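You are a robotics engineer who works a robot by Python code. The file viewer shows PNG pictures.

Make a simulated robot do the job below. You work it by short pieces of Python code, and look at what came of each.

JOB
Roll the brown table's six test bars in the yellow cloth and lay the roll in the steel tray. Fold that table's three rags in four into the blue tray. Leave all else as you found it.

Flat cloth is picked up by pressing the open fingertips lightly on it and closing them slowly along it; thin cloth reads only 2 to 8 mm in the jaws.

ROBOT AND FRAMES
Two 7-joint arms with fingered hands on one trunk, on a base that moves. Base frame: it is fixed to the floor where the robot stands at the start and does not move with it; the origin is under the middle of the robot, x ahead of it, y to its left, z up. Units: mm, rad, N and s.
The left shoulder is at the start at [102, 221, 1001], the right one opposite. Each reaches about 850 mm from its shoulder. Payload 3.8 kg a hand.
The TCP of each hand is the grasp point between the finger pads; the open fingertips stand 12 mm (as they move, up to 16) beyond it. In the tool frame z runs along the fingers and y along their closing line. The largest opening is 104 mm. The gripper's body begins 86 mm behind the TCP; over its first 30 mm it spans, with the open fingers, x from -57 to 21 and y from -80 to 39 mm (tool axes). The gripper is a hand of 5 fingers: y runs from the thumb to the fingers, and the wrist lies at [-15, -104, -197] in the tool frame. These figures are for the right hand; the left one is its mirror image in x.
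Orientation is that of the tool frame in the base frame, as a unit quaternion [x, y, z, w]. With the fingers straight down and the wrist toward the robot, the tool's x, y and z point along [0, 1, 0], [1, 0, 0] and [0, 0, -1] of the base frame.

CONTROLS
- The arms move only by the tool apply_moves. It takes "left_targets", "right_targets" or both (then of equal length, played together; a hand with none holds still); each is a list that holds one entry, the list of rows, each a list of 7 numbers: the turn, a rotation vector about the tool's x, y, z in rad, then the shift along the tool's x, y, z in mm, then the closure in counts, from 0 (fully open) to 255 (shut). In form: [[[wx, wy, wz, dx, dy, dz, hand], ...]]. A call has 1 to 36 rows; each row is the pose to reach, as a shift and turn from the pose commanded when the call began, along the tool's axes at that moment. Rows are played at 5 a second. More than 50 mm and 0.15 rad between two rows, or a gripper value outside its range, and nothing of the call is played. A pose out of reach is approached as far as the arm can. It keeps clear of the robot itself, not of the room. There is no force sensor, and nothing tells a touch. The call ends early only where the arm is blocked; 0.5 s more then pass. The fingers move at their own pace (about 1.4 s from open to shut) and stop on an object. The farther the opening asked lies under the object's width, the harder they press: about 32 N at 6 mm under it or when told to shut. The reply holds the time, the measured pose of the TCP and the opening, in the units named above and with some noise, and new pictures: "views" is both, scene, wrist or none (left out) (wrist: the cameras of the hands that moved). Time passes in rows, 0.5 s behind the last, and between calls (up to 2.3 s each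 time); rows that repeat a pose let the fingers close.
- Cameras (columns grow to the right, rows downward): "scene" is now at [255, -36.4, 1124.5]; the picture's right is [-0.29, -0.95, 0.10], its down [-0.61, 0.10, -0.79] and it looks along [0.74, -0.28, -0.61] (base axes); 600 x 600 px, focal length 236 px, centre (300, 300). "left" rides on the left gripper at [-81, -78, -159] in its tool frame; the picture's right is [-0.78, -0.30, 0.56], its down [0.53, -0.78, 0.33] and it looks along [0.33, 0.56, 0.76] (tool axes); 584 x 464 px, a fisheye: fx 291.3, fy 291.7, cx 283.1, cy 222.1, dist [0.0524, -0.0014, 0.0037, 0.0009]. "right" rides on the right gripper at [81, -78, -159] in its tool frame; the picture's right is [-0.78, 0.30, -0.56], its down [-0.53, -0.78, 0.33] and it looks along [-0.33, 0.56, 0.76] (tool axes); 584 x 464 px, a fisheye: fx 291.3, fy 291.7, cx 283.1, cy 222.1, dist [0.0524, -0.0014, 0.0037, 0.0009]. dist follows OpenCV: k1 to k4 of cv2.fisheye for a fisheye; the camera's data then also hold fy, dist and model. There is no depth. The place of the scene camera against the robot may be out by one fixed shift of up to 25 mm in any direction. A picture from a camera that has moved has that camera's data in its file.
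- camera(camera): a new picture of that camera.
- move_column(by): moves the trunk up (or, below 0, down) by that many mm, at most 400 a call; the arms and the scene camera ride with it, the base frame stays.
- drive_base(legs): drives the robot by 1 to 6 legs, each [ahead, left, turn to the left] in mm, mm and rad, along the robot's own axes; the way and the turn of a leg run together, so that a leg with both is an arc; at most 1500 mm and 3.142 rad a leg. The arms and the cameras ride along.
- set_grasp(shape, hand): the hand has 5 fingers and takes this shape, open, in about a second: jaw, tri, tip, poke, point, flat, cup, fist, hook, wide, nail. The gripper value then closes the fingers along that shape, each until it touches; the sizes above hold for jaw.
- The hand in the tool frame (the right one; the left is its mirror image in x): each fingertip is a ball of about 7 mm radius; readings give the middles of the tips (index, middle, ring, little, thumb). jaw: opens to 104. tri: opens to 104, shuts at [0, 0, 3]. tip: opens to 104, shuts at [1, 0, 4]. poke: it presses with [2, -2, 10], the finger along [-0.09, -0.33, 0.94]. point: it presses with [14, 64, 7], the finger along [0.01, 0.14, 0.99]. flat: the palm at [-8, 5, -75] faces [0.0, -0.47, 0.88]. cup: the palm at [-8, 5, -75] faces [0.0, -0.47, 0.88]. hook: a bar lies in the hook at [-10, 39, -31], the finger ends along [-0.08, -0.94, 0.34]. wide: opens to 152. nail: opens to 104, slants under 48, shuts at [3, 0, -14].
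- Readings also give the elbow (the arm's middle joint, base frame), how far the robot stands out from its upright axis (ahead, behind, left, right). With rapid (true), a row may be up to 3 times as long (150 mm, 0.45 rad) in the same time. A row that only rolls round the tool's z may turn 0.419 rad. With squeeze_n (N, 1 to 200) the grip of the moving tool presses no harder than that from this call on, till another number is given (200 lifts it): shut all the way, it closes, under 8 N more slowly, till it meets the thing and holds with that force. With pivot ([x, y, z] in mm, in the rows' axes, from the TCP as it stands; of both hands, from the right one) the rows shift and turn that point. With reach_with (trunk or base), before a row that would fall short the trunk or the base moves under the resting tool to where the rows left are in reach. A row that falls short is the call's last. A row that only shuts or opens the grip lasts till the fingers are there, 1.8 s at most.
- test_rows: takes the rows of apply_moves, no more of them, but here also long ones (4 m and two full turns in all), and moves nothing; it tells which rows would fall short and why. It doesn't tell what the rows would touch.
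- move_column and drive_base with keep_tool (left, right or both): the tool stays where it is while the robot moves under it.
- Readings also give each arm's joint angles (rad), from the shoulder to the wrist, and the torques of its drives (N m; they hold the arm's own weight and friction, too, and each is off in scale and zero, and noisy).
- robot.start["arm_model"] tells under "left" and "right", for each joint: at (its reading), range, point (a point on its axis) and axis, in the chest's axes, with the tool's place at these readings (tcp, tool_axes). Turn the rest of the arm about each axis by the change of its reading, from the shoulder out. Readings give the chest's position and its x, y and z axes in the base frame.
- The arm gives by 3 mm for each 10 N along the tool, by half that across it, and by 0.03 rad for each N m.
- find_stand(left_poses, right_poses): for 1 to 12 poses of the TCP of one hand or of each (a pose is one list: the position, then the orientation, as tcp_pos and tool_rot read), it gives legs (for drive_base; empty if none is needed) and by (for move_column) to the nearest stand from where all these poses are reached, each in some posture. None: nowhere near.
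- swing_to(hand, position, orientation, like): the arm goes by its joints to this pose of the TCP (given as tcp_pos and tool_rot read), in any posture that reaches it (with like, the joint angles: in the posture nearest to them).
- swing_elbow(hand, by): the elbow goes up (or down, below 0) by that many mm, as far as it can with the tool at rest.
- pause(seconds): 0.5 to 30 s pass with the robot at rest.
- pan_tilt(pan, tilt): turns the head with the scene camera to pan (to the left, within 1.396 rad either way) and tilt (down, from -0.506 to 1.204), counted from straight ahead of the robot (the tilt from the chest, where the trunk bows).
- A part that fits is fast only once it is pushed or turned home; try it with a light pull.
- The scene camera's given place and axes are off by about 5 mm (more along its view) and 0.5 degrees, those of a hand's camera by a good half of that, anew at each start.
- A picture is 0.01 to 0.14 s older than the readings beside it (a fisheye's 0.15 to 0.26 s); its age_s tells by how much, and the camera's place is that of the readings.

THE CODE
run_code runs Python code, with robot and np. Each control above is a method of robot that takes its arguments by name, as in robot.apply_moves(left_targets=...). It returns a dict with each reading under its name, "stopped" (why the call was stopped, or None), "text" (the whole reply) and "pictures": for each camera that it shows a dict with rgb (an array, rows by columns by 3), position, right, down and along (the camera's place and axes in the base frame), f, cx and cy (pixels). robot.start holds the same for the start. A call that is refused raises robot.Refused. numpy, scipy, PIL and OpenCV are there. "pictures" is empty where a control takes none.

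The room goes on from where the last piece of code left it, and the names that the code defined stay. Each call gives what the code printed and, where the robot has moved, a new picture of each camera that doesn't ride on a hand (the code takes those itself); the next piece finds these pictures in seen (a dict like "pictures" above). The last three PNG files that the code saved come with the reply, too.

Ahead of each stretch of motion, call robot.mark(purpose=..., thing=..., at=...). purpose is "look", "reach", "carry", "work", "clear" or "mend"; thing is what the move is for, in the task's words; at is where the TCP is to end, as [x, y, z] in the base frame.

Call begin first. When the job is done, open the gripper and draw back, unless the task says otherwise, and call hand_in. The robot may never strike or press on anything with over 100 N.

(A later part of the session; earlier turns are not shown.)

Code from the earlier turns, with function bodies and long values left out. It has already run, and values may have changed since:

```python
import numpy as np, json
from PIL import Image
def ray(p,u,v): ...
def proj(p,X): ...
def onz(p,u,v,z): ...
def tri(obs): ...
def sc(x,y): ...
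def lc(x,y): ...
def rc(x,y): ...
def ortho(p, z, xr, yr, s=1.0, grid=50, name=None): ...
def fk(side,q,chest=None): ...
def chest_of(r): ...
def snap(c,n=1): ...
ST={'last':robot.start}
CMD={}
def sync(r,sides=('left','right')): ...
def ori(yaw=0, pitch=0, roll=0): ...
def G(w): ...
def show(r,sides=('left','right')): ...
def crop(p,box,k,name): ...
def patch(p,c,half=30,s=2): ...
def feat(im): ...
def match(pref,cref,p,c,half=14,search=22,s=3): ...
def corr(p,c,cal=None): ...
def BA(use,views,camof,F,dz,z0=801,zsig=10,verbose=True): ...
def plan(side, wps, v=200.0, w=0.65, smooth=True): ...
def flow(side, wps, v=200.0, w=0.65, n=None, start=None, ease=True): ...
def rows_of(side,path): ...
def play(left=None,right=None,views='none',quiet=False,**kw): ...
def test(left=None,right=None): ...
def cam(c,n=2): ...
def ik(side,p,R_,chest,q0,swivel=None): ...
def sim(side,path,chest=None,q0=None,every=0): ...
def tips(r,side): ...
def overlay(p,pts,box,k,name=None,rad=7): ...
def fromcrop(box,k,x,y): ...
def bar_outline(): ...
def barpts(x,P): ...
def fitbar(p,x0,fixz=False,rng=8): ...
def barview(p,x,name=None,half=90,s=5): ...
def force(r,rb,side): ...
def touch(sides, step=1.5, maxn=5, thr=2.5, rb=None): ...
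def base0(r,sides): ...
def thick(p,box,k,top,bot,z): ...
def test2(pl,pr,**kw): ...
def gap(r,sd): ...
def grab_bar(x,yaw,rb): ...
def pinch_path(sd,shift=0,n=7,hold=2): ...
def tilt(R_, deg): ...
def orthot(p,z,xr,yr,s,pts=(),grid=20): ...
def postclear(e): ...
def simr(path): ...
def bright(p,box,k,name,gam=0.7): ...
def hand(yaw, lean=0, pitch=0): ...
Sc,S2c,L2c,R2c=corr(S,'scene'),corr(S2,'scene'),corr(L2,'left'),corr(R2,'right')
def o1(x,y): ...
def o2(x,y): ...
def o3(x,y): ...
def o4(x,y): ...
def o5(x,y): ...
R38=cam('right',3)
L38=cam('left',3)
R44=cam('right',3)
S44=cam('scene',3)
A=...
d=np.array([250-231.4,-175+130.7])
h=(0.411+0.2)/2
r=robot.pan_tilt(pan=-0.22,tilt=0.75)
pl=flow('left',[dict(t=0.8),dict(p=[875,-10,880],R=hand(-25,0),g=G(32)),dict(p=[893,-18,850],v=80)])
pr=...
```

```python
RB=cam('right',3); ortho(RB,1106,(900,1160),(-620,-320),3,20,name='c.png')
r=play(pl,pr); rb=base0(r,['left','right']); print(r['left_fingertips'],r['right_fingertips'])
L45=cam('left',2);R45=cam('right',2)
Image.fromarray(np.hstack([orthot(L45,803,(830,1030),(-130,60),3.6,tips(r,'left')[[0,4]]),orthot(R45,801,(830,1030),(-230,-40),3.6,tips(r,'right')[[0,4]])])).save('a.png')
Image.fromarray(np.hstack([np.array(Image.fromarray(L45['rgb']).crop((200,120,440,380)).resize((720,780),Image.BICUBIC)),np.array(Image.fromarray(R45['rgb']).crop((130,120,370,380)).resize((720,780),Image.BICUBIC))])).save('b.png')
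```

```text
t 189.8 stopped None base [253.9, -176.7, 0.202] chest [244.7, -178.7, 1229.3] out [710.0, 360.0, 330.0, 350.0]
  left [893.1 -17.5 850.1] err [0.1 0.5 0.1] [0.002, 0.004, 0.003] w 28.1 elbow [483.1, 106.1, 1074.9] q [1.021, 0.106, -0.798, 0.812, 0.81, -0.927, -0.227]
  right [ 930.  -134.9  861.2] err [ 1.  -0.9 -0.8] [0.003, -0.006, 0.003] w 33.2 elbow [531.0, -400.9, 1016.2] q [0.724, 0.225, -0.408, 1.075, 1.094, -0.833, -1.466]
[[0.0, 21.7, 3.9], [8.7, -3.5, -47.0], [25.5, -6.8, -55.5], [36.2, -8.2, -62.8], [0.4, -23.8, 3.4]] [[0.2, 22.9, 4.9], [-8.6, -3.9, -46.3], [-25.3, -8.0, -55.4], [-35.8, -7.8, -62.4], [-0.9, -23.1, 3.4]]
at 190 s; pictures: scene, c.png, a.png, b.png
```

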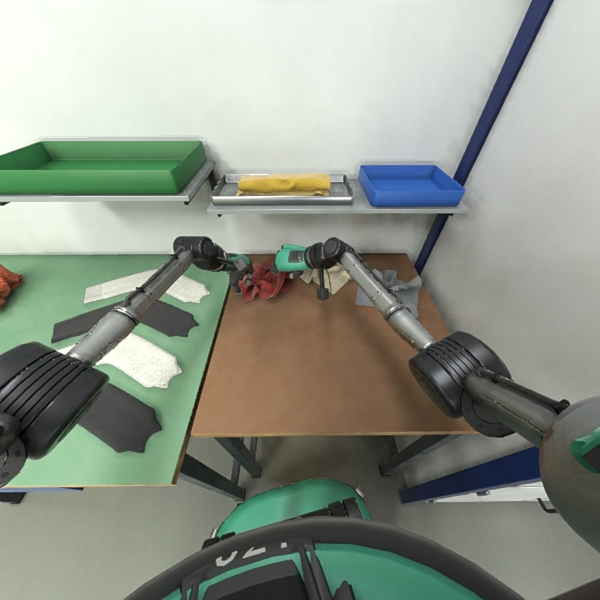

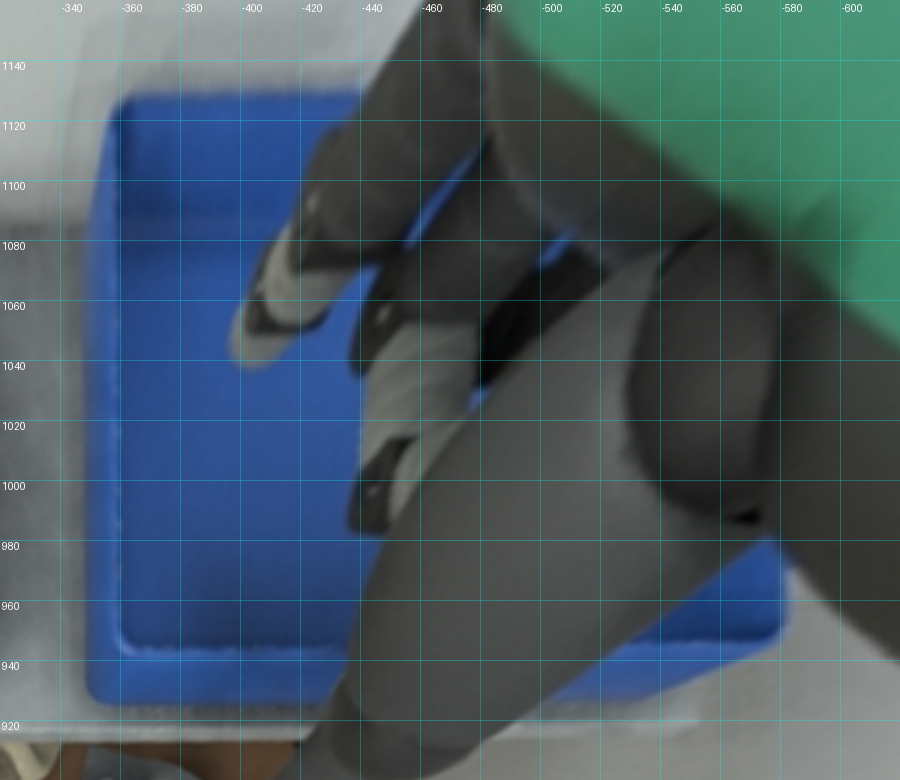

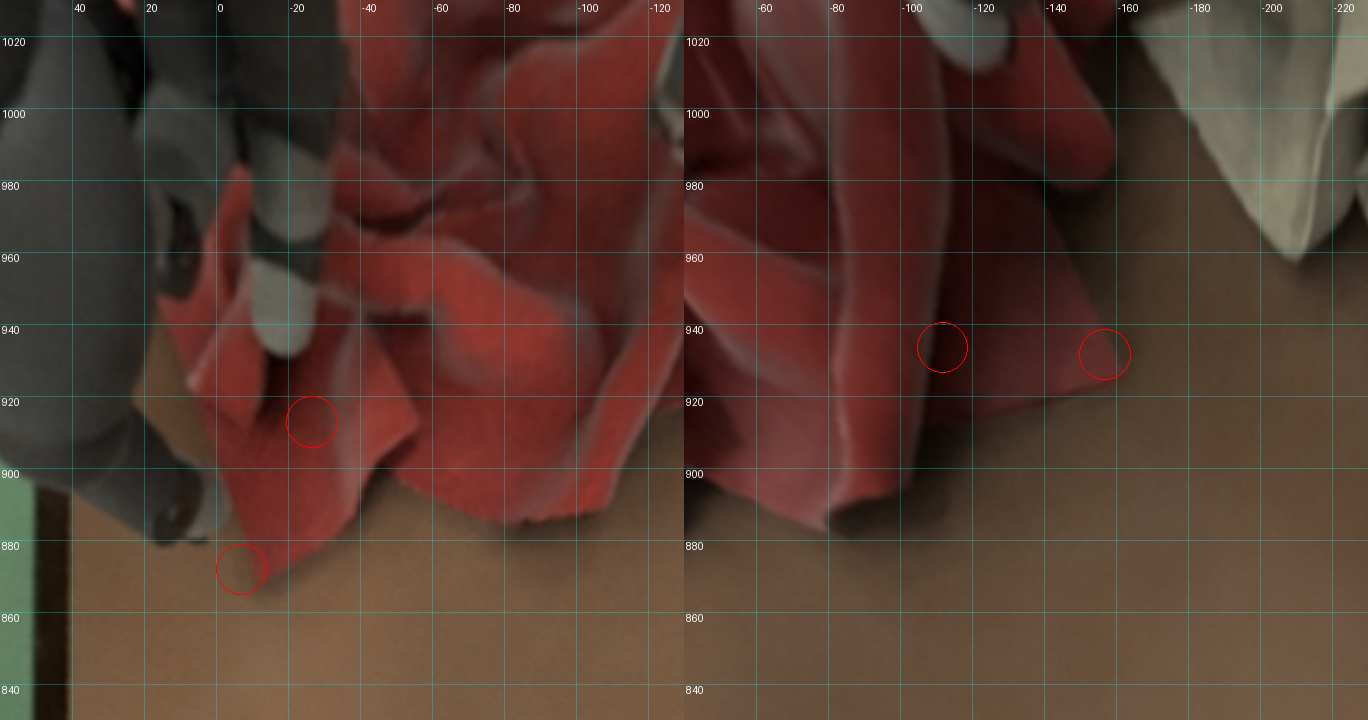

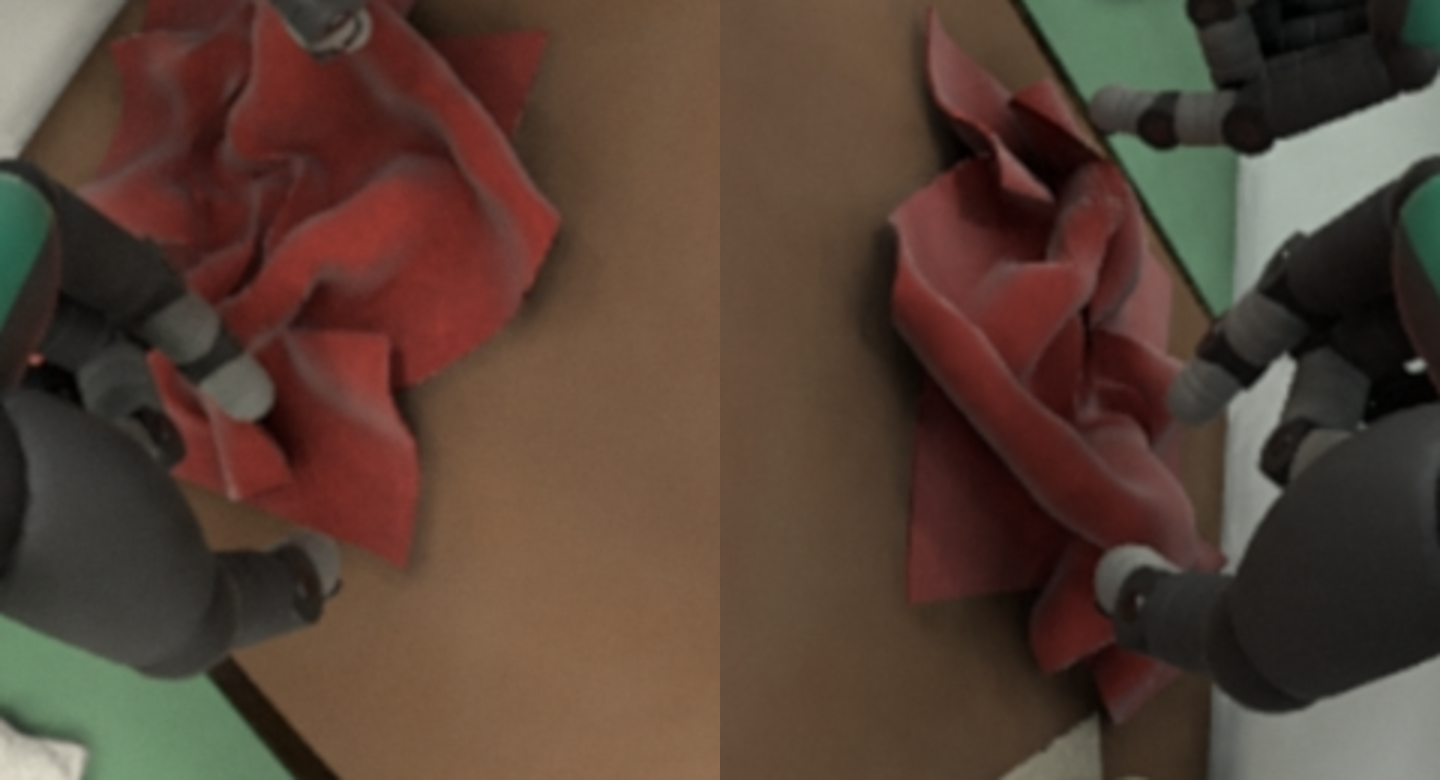

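```python
def tcp_for(R_,tool_pt,world_pt): return np.array(world_pt,float)-R_.apply(tool_pt)
RL=hand(-13,0,-0.5); RR=hand(80,30,18)
pL=np.array([896,-18.5,807]); pR=tcp_for(RR,[0,-10,2.5],[930,-152,804.0])
pl=plan('left',[dict(p=pL+[0,0,28],R=RL,g=G(33),v=50),dict(p=pL+[0,0,10],v=50),dict(p=pL,v=25)])
pr=plan('right',[dict(p=pR+[0,-4,35],R=RR,g=G(6),n=3),dict(p=pR+[0,-1,10],v=60),dict(p=pR,v=25)])
if test2(pl,pr):
    r=play(pl,pr); print(force(r,rb,'left'),force(r,rb,'right'))
    L46=cam('left',1);R46=cam('right',1)
    def pair(Lp,Rp,name='b.png',bl=(200,120,440,380),br=(130,120,370,380),k=3,gam=0.8):
        f=lambda p,b: np.array(Image.fromarray((255*(p['rgb']/255.)**gam).astype(np.uint8)).crop(b).resize(((b[2]-b[0])*k,(b[3]-b[1])*k),Image.BICUBIC))
        Image.fromarray(np.hstack([f(Lp,bl),f(Rp,br)])).save(name)
    pair(L46,R46); print(tips(r,'left')[[0,4]],tips(r,'right')[[0,4]])
```

```text
9 every row is in reach
t 192.1 stopped None base [253.9, -176.7, 0.202] chest [243.4, -178.6, 1229.5] out [710.0, 360.0, 330.0, 340.0]
  left [896.9 -18.7 811.1] err [ 0.9 -0.2  4.1] [-0.003, -0.001, -0.002] w 33.6 elbow [482.9, 86.1, 1067.7] q [0.997, 0.04, -0.822, 0.705, 0.623, -0.82, 0.051]
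  right [ 929.6 -143.1  809.5] err [ 0.8 -0.2  0.8] [-0.002, -0.005, 0.0] w 5.3 elbow [530.1, -388.0, 1015.0] q [0.721, 0.175, -0.342, 0.86, 1.278, -0.787, -1.787]
(5.696962241757859, 0.5639882717467336) (2.6690996544688197, 0.4715980187094584)
[[918.2 -23.7 808.5]
 [873.8 -13.  807.8]] [[ 930.6 -132.4  808.5]
 [ 931.3 -149.9  806.1]]
at 192 s; pictures: scene, b.png
```

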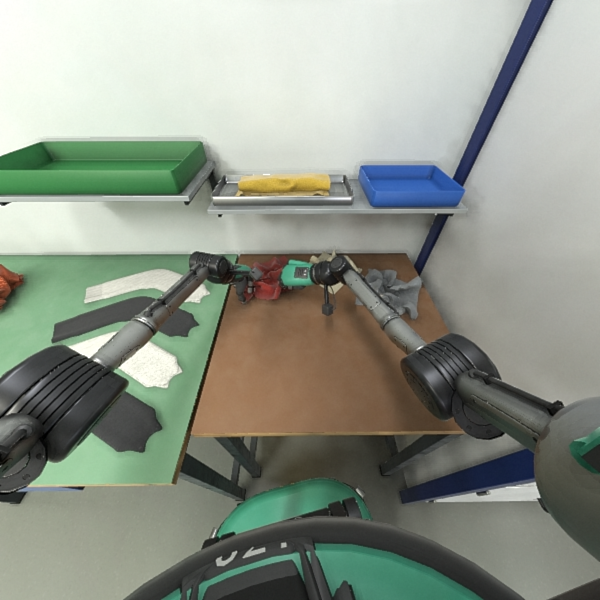

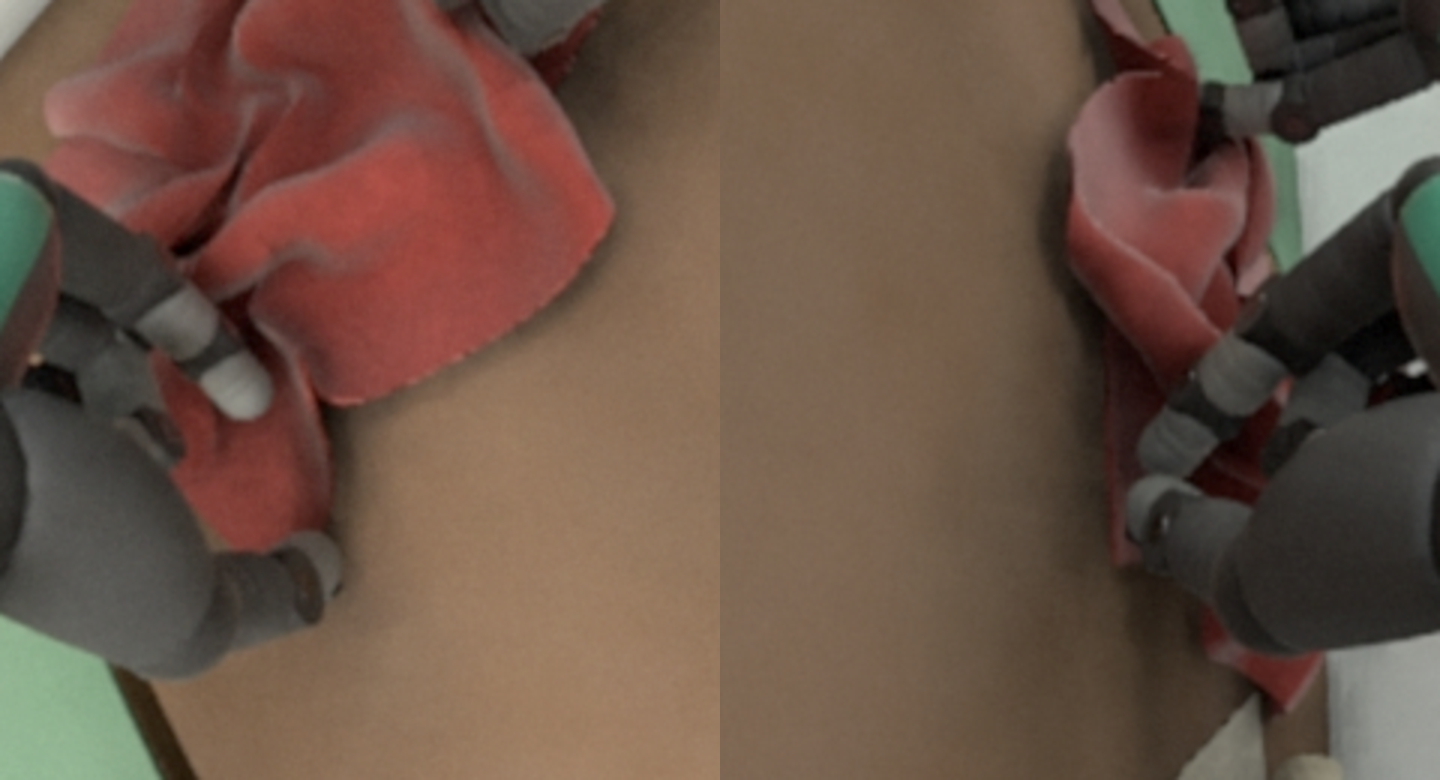

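```python
def pinch(sd,shift,n=6,dz=-0.5,hold=2):
    p,R_,g=CMD[sd]; d=R_.apply([0,1,0]); d[2]=0; d/=np.linalg.norm(d)
    return plan(sd,[dict(p=p+d*shift+[0,0,dz],g=G(0.5),n=n,hold=hold)])
robot.mark(purpose='work',thing='red rag',at=[905,-20,808])
r=play(left=pinch('left',10),squeeze_n=12); print(r['left_fingertips'])
L47=cam('left',1);R47=cam('right',1); pair(L47,R47,br=(130,20,370,280))
```

```text
t 194.1 stopped None base [253.9, -176.8, 0.202] chest [243.0, -178.7, 1229.5] out [720.0, 360.0, 330.0, 340.0]
  left [906.4 -21.3 810.1] err [ 0.7 -0.6  3.6] [-0.006, -0.0, -0.0] w 11.6 elbow [493.0, 70.1, 1082.0] q [1.047, -0.019, -0.81, 0.567, 0.651, -0.773, -0.007]
[[-1.6, 7.9, 2.1], [7.9, -3.2, -58.8], [24.9, -3.8, -66.2], [37.3, -6.4, -70.3], [-0.7, -5.8, 1.0]]
at 194 s; pictures: scene, b.png
```

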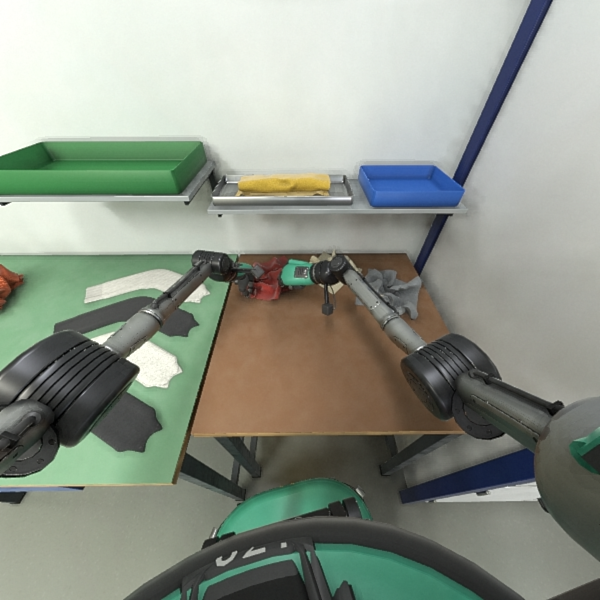

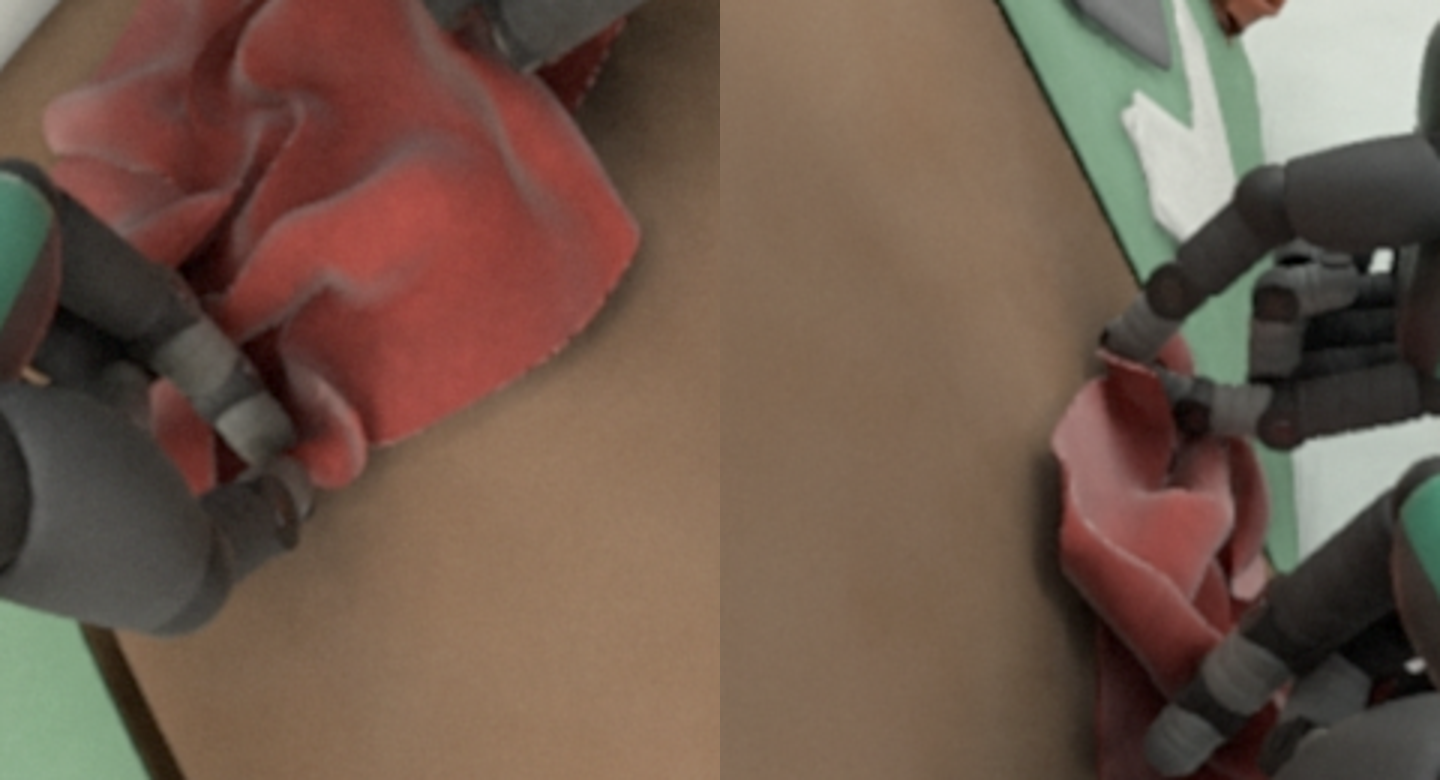

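```python
r=play(left=plan('left',[dict(p=[903,-20,818],v=30),dict(p=[880,-17,828],v=60)])); print(r['left_fingertips'])
L48=cam('left',1);R48=cam('right',1); pair(L48,R48,br=(130,20,370,280))
```

```text
t 196.2 stopped None base [253.9, -176.7, 0.202] chest [243.8, -178.6, 1229.5] out [700.0, 360.0, 330.0, 340.0]
  left [880.5 -16.2 827.4] err [ 0.5  0.8 -0.6] [-0.002, 0.001, -0.002] w 10.4 elbow [468.2, 109.1, 1053.9] q [0.935, 0.129, -0.819, 0.929, 0.588, -0.923, 0.126]
[[-1.6, 7.9, 2.1], [7.9, -3.2, -58.8], [24.9, -3.8, -66.2], [37.3, -6.4, -70.3], [-0.7, -5.8, 1.0]]
at 196 s; pictures: scene, b.png
```

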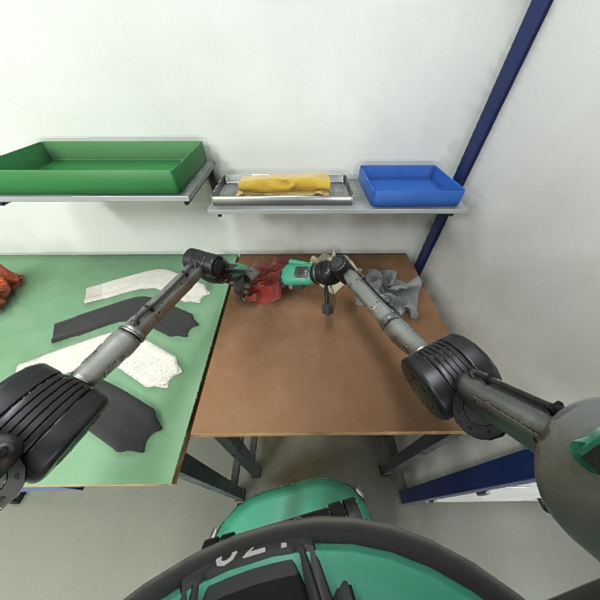

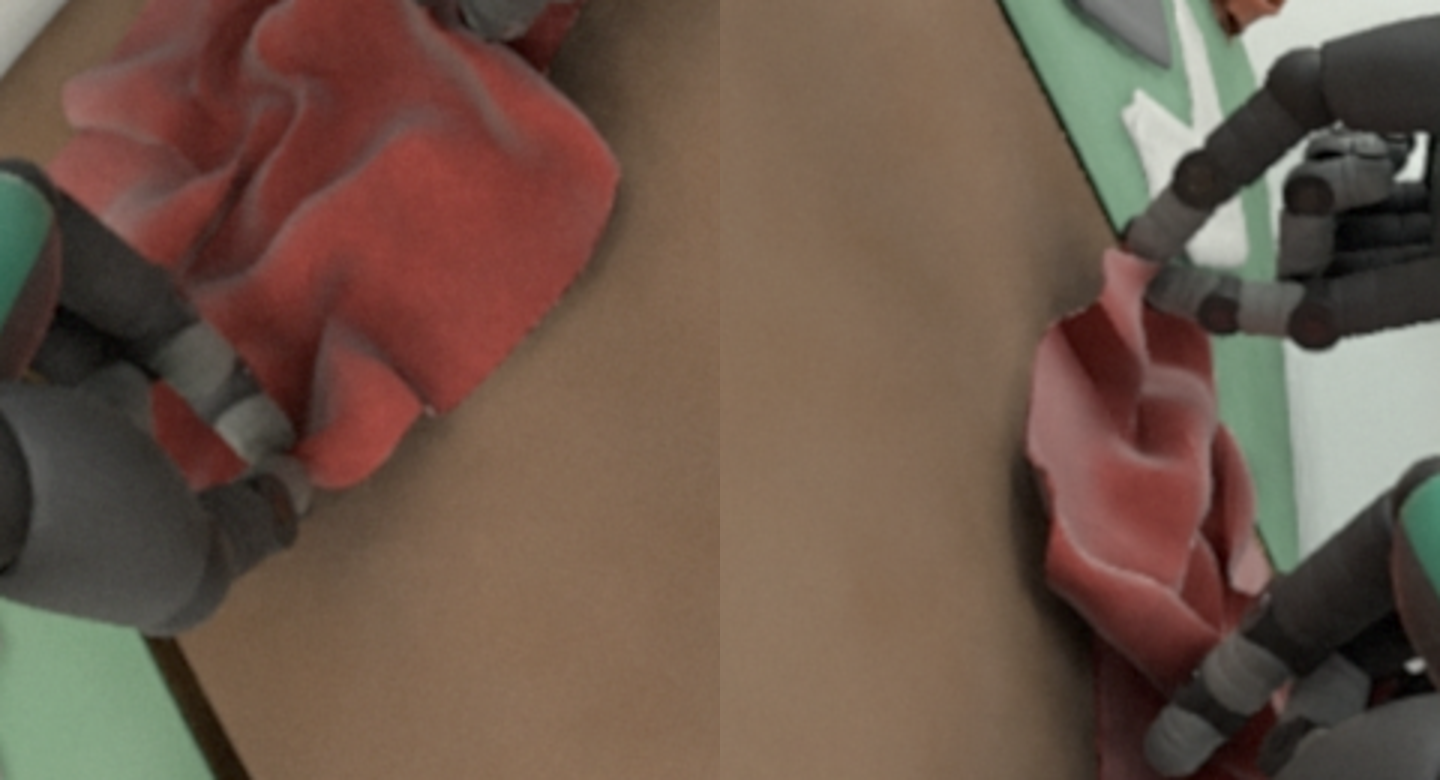

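```python
robot.mark(purpose='work',thing='red rag',at=[790,-10,828])
r=play(left=plan('left',[dict(p=[790,-10,828],R=hand(-30,0),v=100)])); print(r['left_fingertips'])
L49=cam('left',1);R49=cam('right',1);S49=cam('scene',1)
crop(L49,(0,0,584,464),2,'a.png'); crop(R49,(0,0,584,464),2,'b.png')
```

```text
t 197.9 stopped None base [253.9, -176.8, 0.202] chest [243.9, -178.6, 1229.1] out [700.0, 360.0, 400.0, 340.0]
  left [790.5 -10.1 828.3] err [ 0.5 -0.1  0.3] [-0.002, 0.003, -0.002] w 10.4 elbow [403.2, 181.1, 1024.1] q [0.74, 0.426, -0.84, 1.422, 0.792, -0.993, -0.077]
[[-1.2, 8.3, 3.1], [7.9, -3.2, -58.8], [24.9, -3.8, -66.2], [37.3, -6.4, -70.3], [-0.7, -5.8, 1.0]]
at 198 s; pictures: scene, a.png, b.png
```

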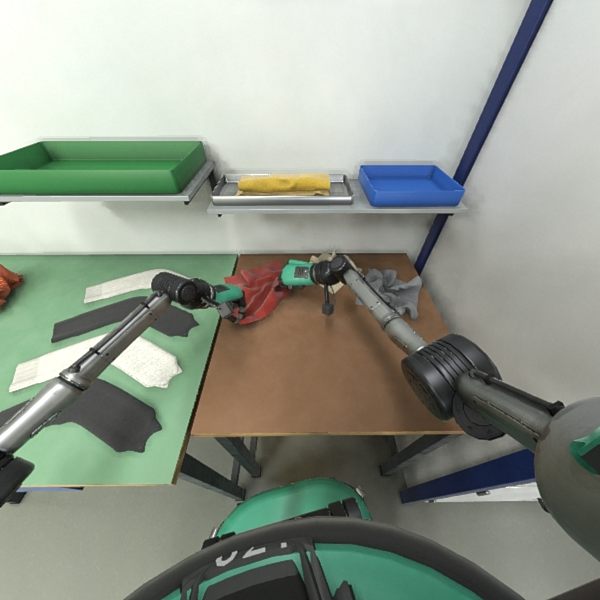

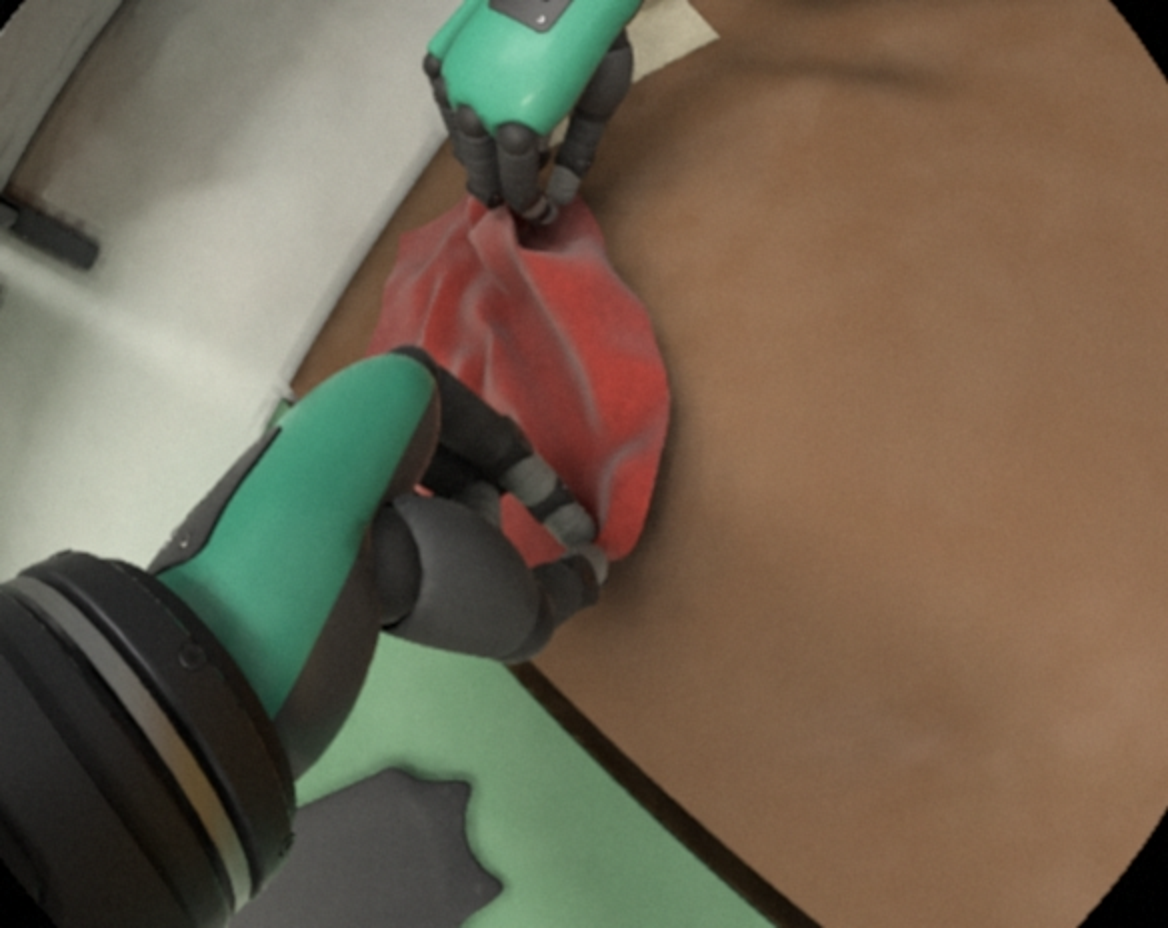

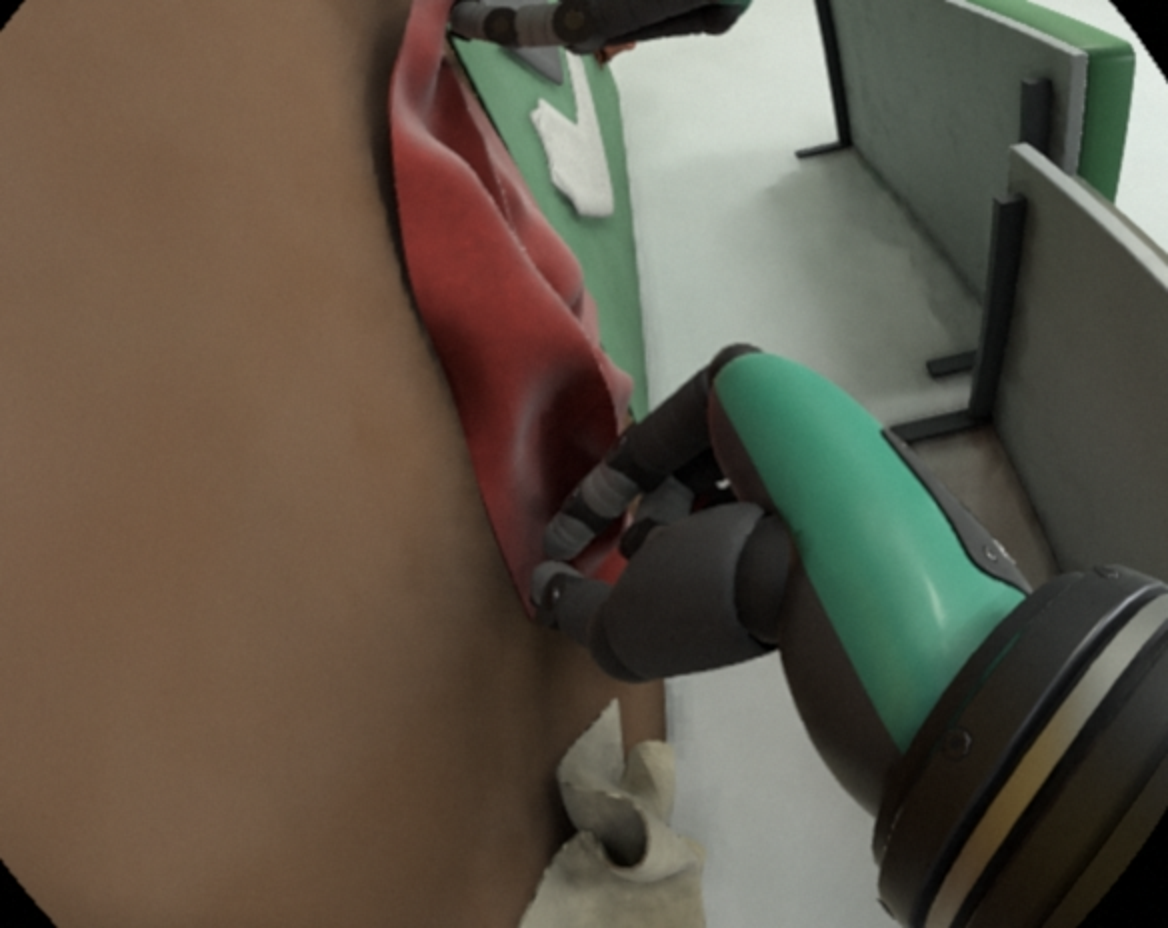

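```python
S=cam('scene',3); Lp=cam('left',3); Rp=cam('right',3)
Image.fromarray(S['rgb']).resize((1200,1200),Image.BICUBIC).save('a.png')
Image.fromarray(np.hstack([Lp['rgb'],Rp['rgb']])).resize((584*3,464*3//2),Image.BICUBIC).save('b.png')
ortho(S,801,(500,1130),(-620,100),1.6,50,'c.png')
r=ST['last']; print(tips(r,'right')); print(tips(r,'left'))
```

```text
[[ 930.8 -133.5  808.1]
 [ 912.4 -159.1  851.2]
 [ 921.8 -166.6  866.6]
 [ 927.8 -171.1  876.9]
 [ 930.6 -151.7  806. ]]
[[797.1 -15.3 825.2]
 [791.5  -1.8 887.1]
 [799.4  13.2 894.6]
 [803.3  25.3 898.7]
 [785.1  -7.8 827.3]]
at 198 s; pictures: a.png, b.png, c.png
```

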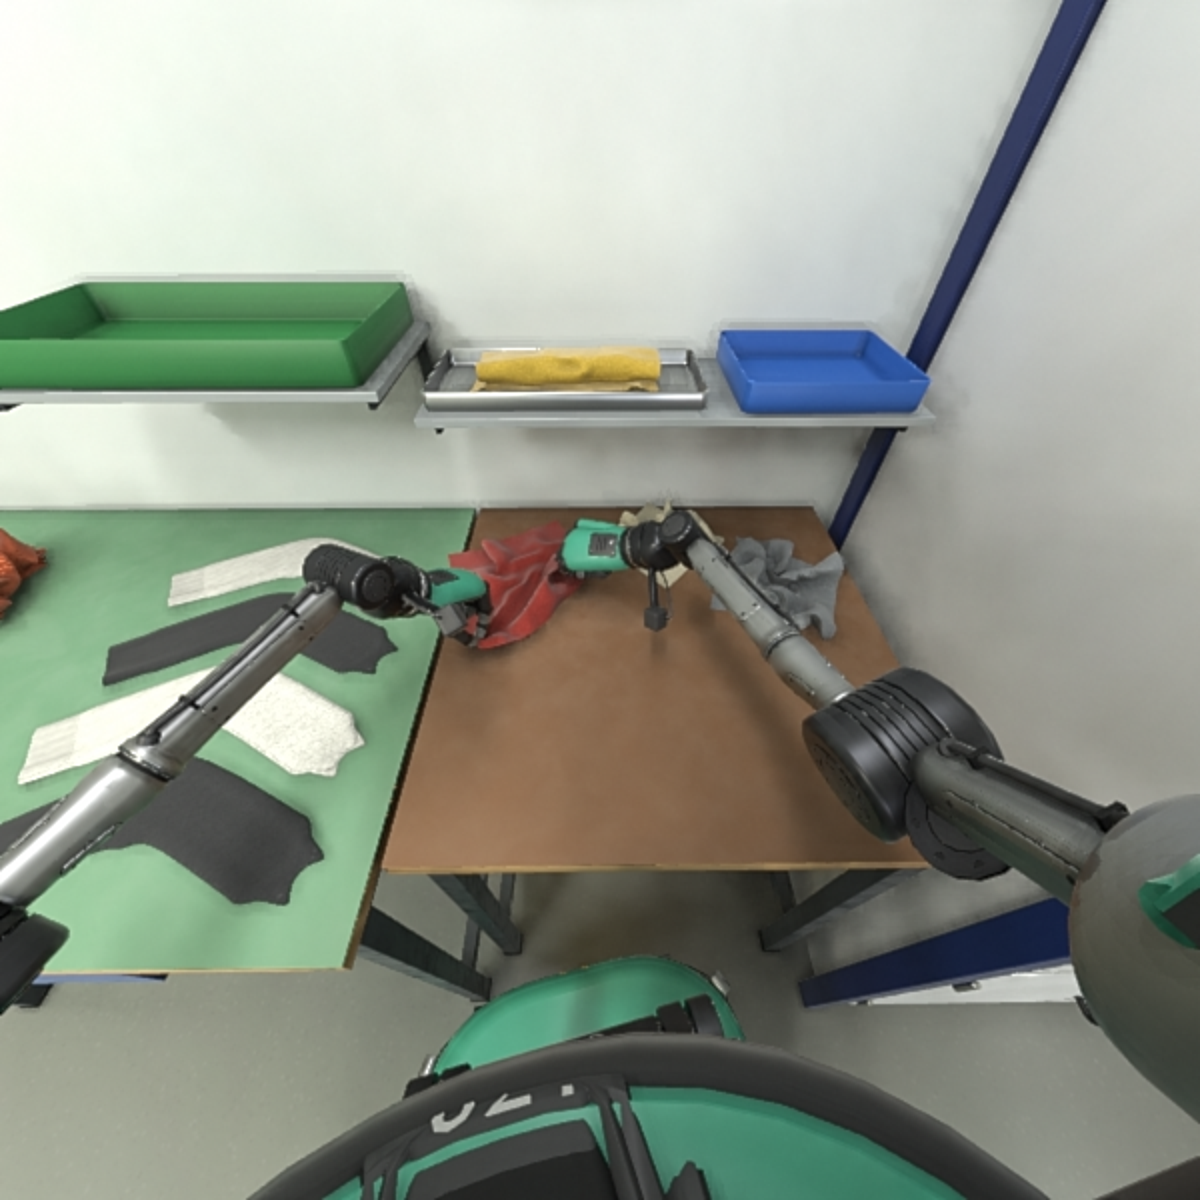

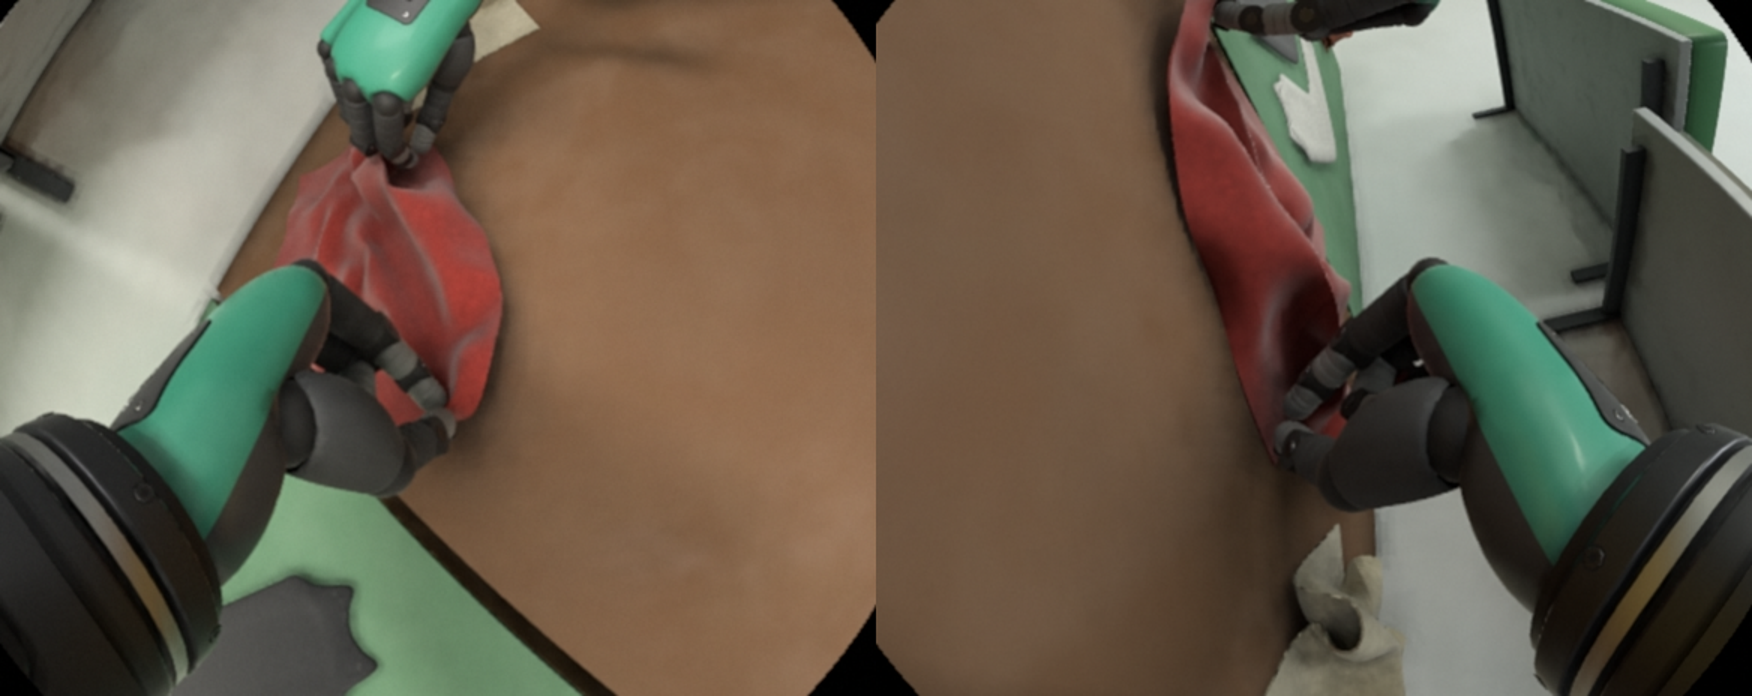

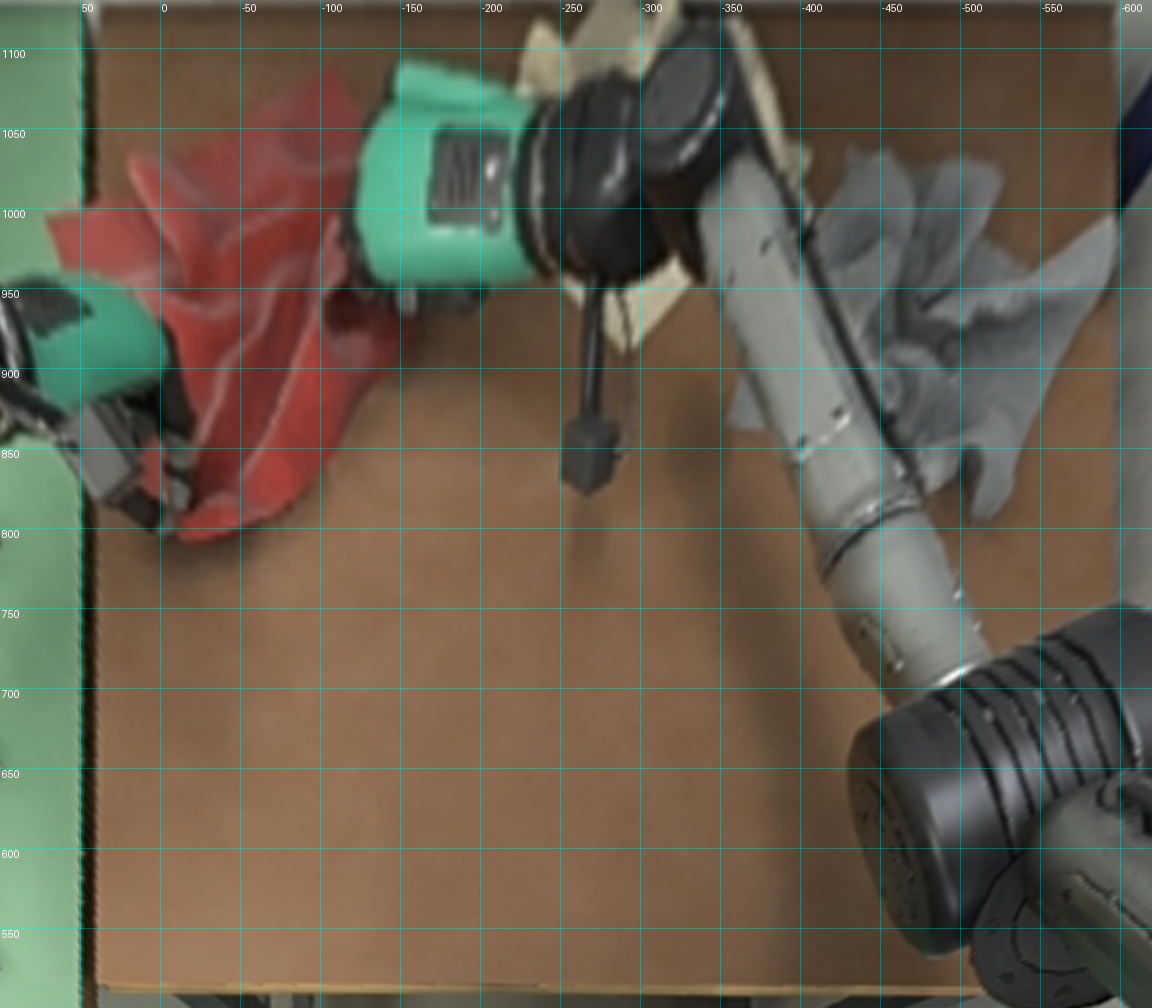

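```python
r=ST['last']; print(r['right_fingertips']); print(r['left_fingertips']); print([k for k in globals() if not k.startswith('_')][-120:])
crop(Rp,(200,200,360,360),6,'a.png'); crop(Lp,(200,60,360,180),6,'b.png')
print(r['text'])
```

```text
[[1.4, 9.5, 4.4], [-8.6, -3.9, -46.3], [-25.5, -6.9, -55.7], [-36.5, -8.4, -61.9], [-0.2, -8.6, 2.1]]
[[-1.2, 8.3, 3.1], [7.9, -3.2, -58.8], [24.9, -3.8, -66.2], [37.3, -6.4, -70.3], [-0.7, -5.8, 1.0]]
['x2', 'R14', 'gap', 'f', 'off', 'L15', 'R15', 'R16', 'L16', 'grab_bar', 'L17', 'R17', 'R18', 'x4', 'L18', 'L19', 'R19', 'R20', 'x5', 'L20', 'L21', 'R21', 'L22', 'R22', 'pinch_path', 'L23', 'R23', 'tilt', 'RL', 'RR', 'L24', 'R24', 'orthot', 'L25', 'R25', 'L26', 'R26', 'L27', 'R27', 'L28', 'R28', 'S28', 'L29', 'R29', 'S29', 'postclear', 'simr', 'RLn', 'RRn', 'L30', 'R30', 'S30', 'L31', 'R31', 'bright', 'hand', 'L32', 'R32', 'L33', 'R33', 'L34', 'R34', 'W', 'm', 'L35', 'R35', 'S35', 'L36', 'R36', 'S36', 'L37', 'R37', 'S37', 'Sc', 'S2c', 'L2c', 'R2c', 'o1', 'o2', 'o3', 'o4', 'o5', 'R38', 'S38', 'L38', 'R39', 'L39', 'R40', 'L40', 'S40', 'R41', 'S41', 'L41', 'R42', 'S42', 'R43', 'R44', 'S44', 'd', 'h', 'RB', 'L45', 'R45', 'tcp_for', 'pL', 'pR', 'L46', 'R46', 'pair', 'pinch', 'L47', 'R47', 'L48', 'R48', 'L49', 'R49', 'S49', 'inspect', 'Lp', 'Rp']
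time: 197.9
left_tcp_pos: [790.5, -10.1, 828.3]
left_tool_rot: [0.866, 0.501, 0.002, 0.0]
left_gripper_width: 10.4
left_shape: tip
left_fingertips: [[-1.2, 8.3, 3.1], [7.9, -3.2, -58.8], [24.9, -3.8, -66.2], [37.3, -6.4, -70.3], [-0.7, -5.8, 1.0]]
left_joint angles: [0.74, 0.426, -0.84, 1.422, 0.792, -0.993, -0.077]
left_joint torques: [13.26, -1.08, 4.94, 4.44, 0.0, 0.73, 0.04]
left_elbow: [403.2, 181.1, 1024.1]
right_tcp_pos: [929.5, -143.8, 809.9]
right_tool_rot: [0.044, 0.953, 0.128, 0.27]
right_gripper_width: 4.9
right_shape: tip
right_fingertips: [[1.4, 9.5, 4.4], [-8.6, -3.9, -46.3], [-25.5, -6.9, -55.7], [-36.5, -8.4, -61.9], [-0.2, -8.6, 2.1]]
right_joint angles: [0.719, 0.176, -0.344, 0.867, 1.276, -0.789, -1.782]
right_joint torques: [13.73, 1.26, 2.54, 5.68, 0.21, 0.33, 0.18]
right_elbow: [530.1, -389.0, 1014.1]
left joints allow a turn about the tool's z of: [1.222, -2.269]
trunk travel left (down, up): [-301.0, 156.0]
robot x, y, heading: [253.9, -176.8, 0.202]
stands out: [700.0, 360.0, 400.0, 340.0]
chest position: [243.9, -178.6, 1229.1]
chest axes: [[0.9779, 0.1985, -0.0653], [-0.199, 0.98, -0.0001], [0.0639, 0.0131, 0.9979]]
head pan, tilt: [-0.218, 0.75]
at 198 s; pictures: a.png, b.png
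```

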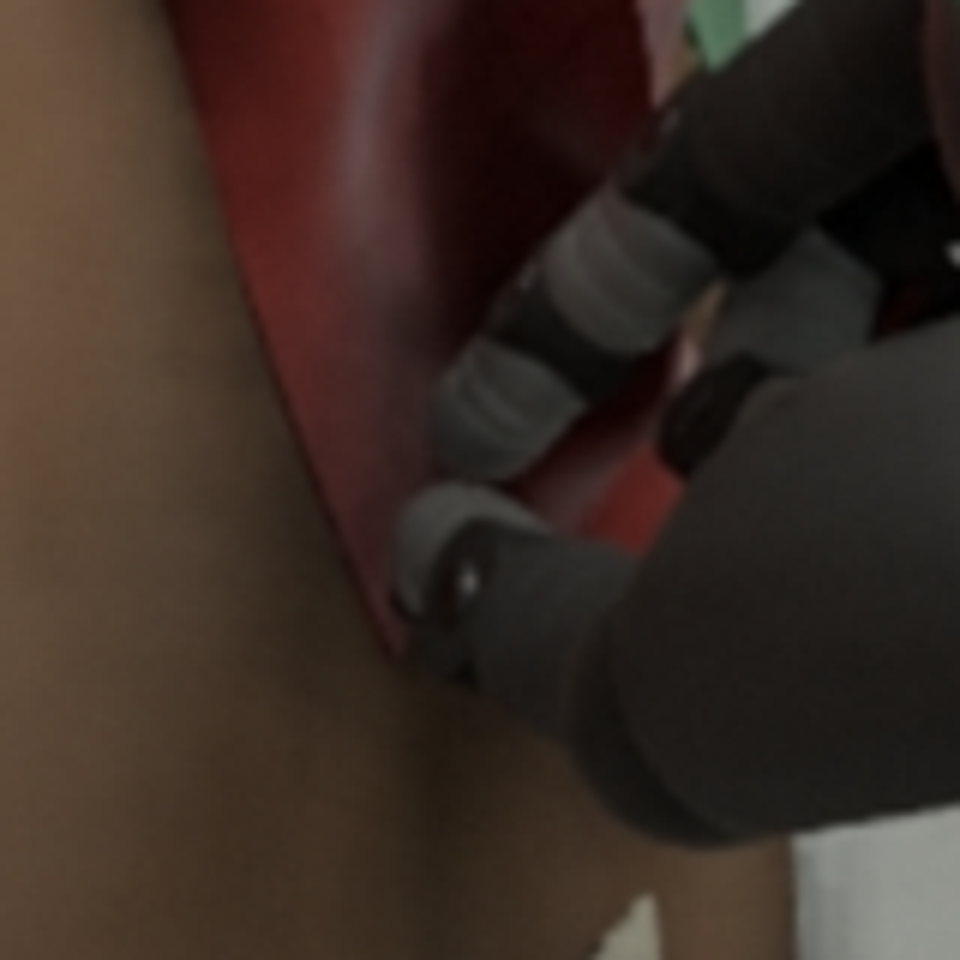

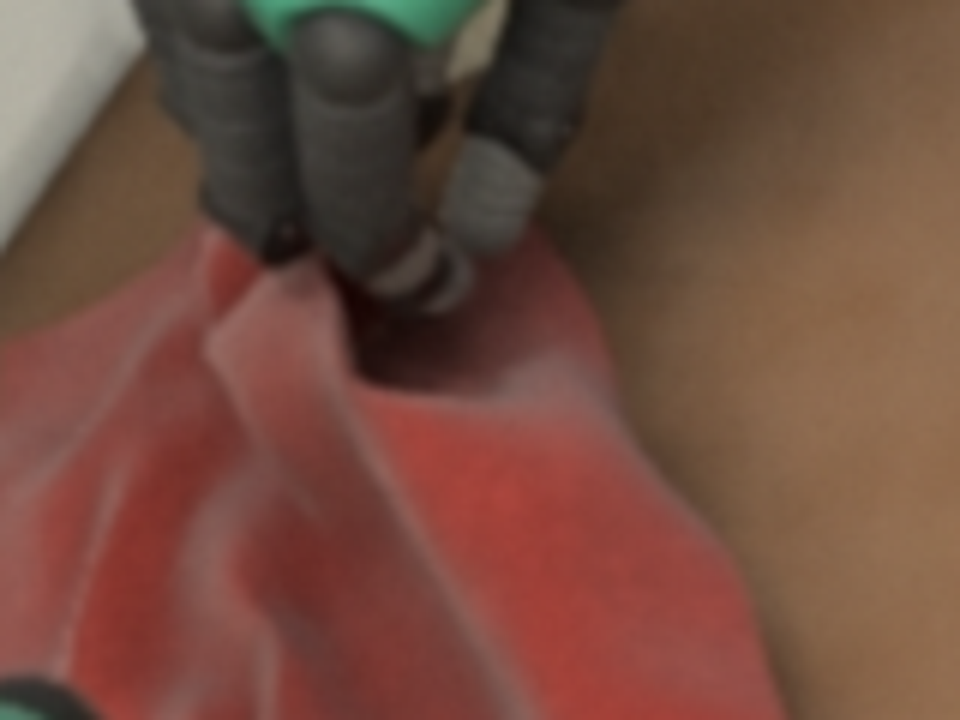

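```python
robot.mark(purpose='reach',thing='red rag',at=[932,-130,806])
th=np.array([930.6,-151.7,806.])
pR=[]
for t in np.linspace(0,1,6)[1:]:
    w=6+26*min(1,t*1.25); R_=hand(80+5*t,30,18-18.5*t**1.5)
    p=tcp_for(R_,[-0.2,-(w/2+6),2.3],th-[0,0,1.2+1.2*t]); pR.append((p,R_,G(w)))
print([np.round(x[0],1) for x in pR]); simr(pR)
r=play(right=pR+[pR[-1]],squeeze_n=12); print(tips(r,'right')); print(r['right_fingertips'])
Rp=cam('right',2); Lp=cam('left',2)
pair(Lp,Rp,'b.png',(180,20,420,280),(160,140,400,400))
```

```text
[array([ 929.4, -140.3,  809.4]), array([ 929.6, -136.9,  809.3]), array([ 930. , -133.4,  808.6]), array([ 930.7, -129.9,  807.3]), array([ 931.3, -129.7,  805.3])]
post clearance of the elbow centre 236 at [ 532. -386. 1017.] end elbow [ 545.3 -370.7 1031.6] q [0.82, 0.15, -0.55, 0.87, 0.86, -0.78, -1.33] err 0.0
t 199.7 stopped None base [253.9, -176.8, 0.202] chest [243.9, -178.9, 1229.1] out [710.0, 360.0, 400.0, 340.0]
  right [ 932.9 -131.   807.1] err [ 1.6 -1.3  1.8] [-0.0, -0.007, 0.004] w 31.5 elbow [545.0, -372.1, 1030.0] q [0.812, 0.147, -0.539, 0.88, 0.845, -0.784, -1.326]
[[ 933.3 -118.8  804.4]
 [ 915.9 -133.5  853.8]
 [ 925.2 -136.9  869.4]
 [ 930.8 -137.9  880.3]
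 [ 932.4 -152.3  805.6]]
[[2.0, 12.2, 1.9], [-9.3, -4.3, -48.7], [-25.4, -6.9, -57.3], [-35.8, -7.5, -63.8], [-0.5, -21.2, 2.2]]
at 200 s; pictures: scene, b.png
```

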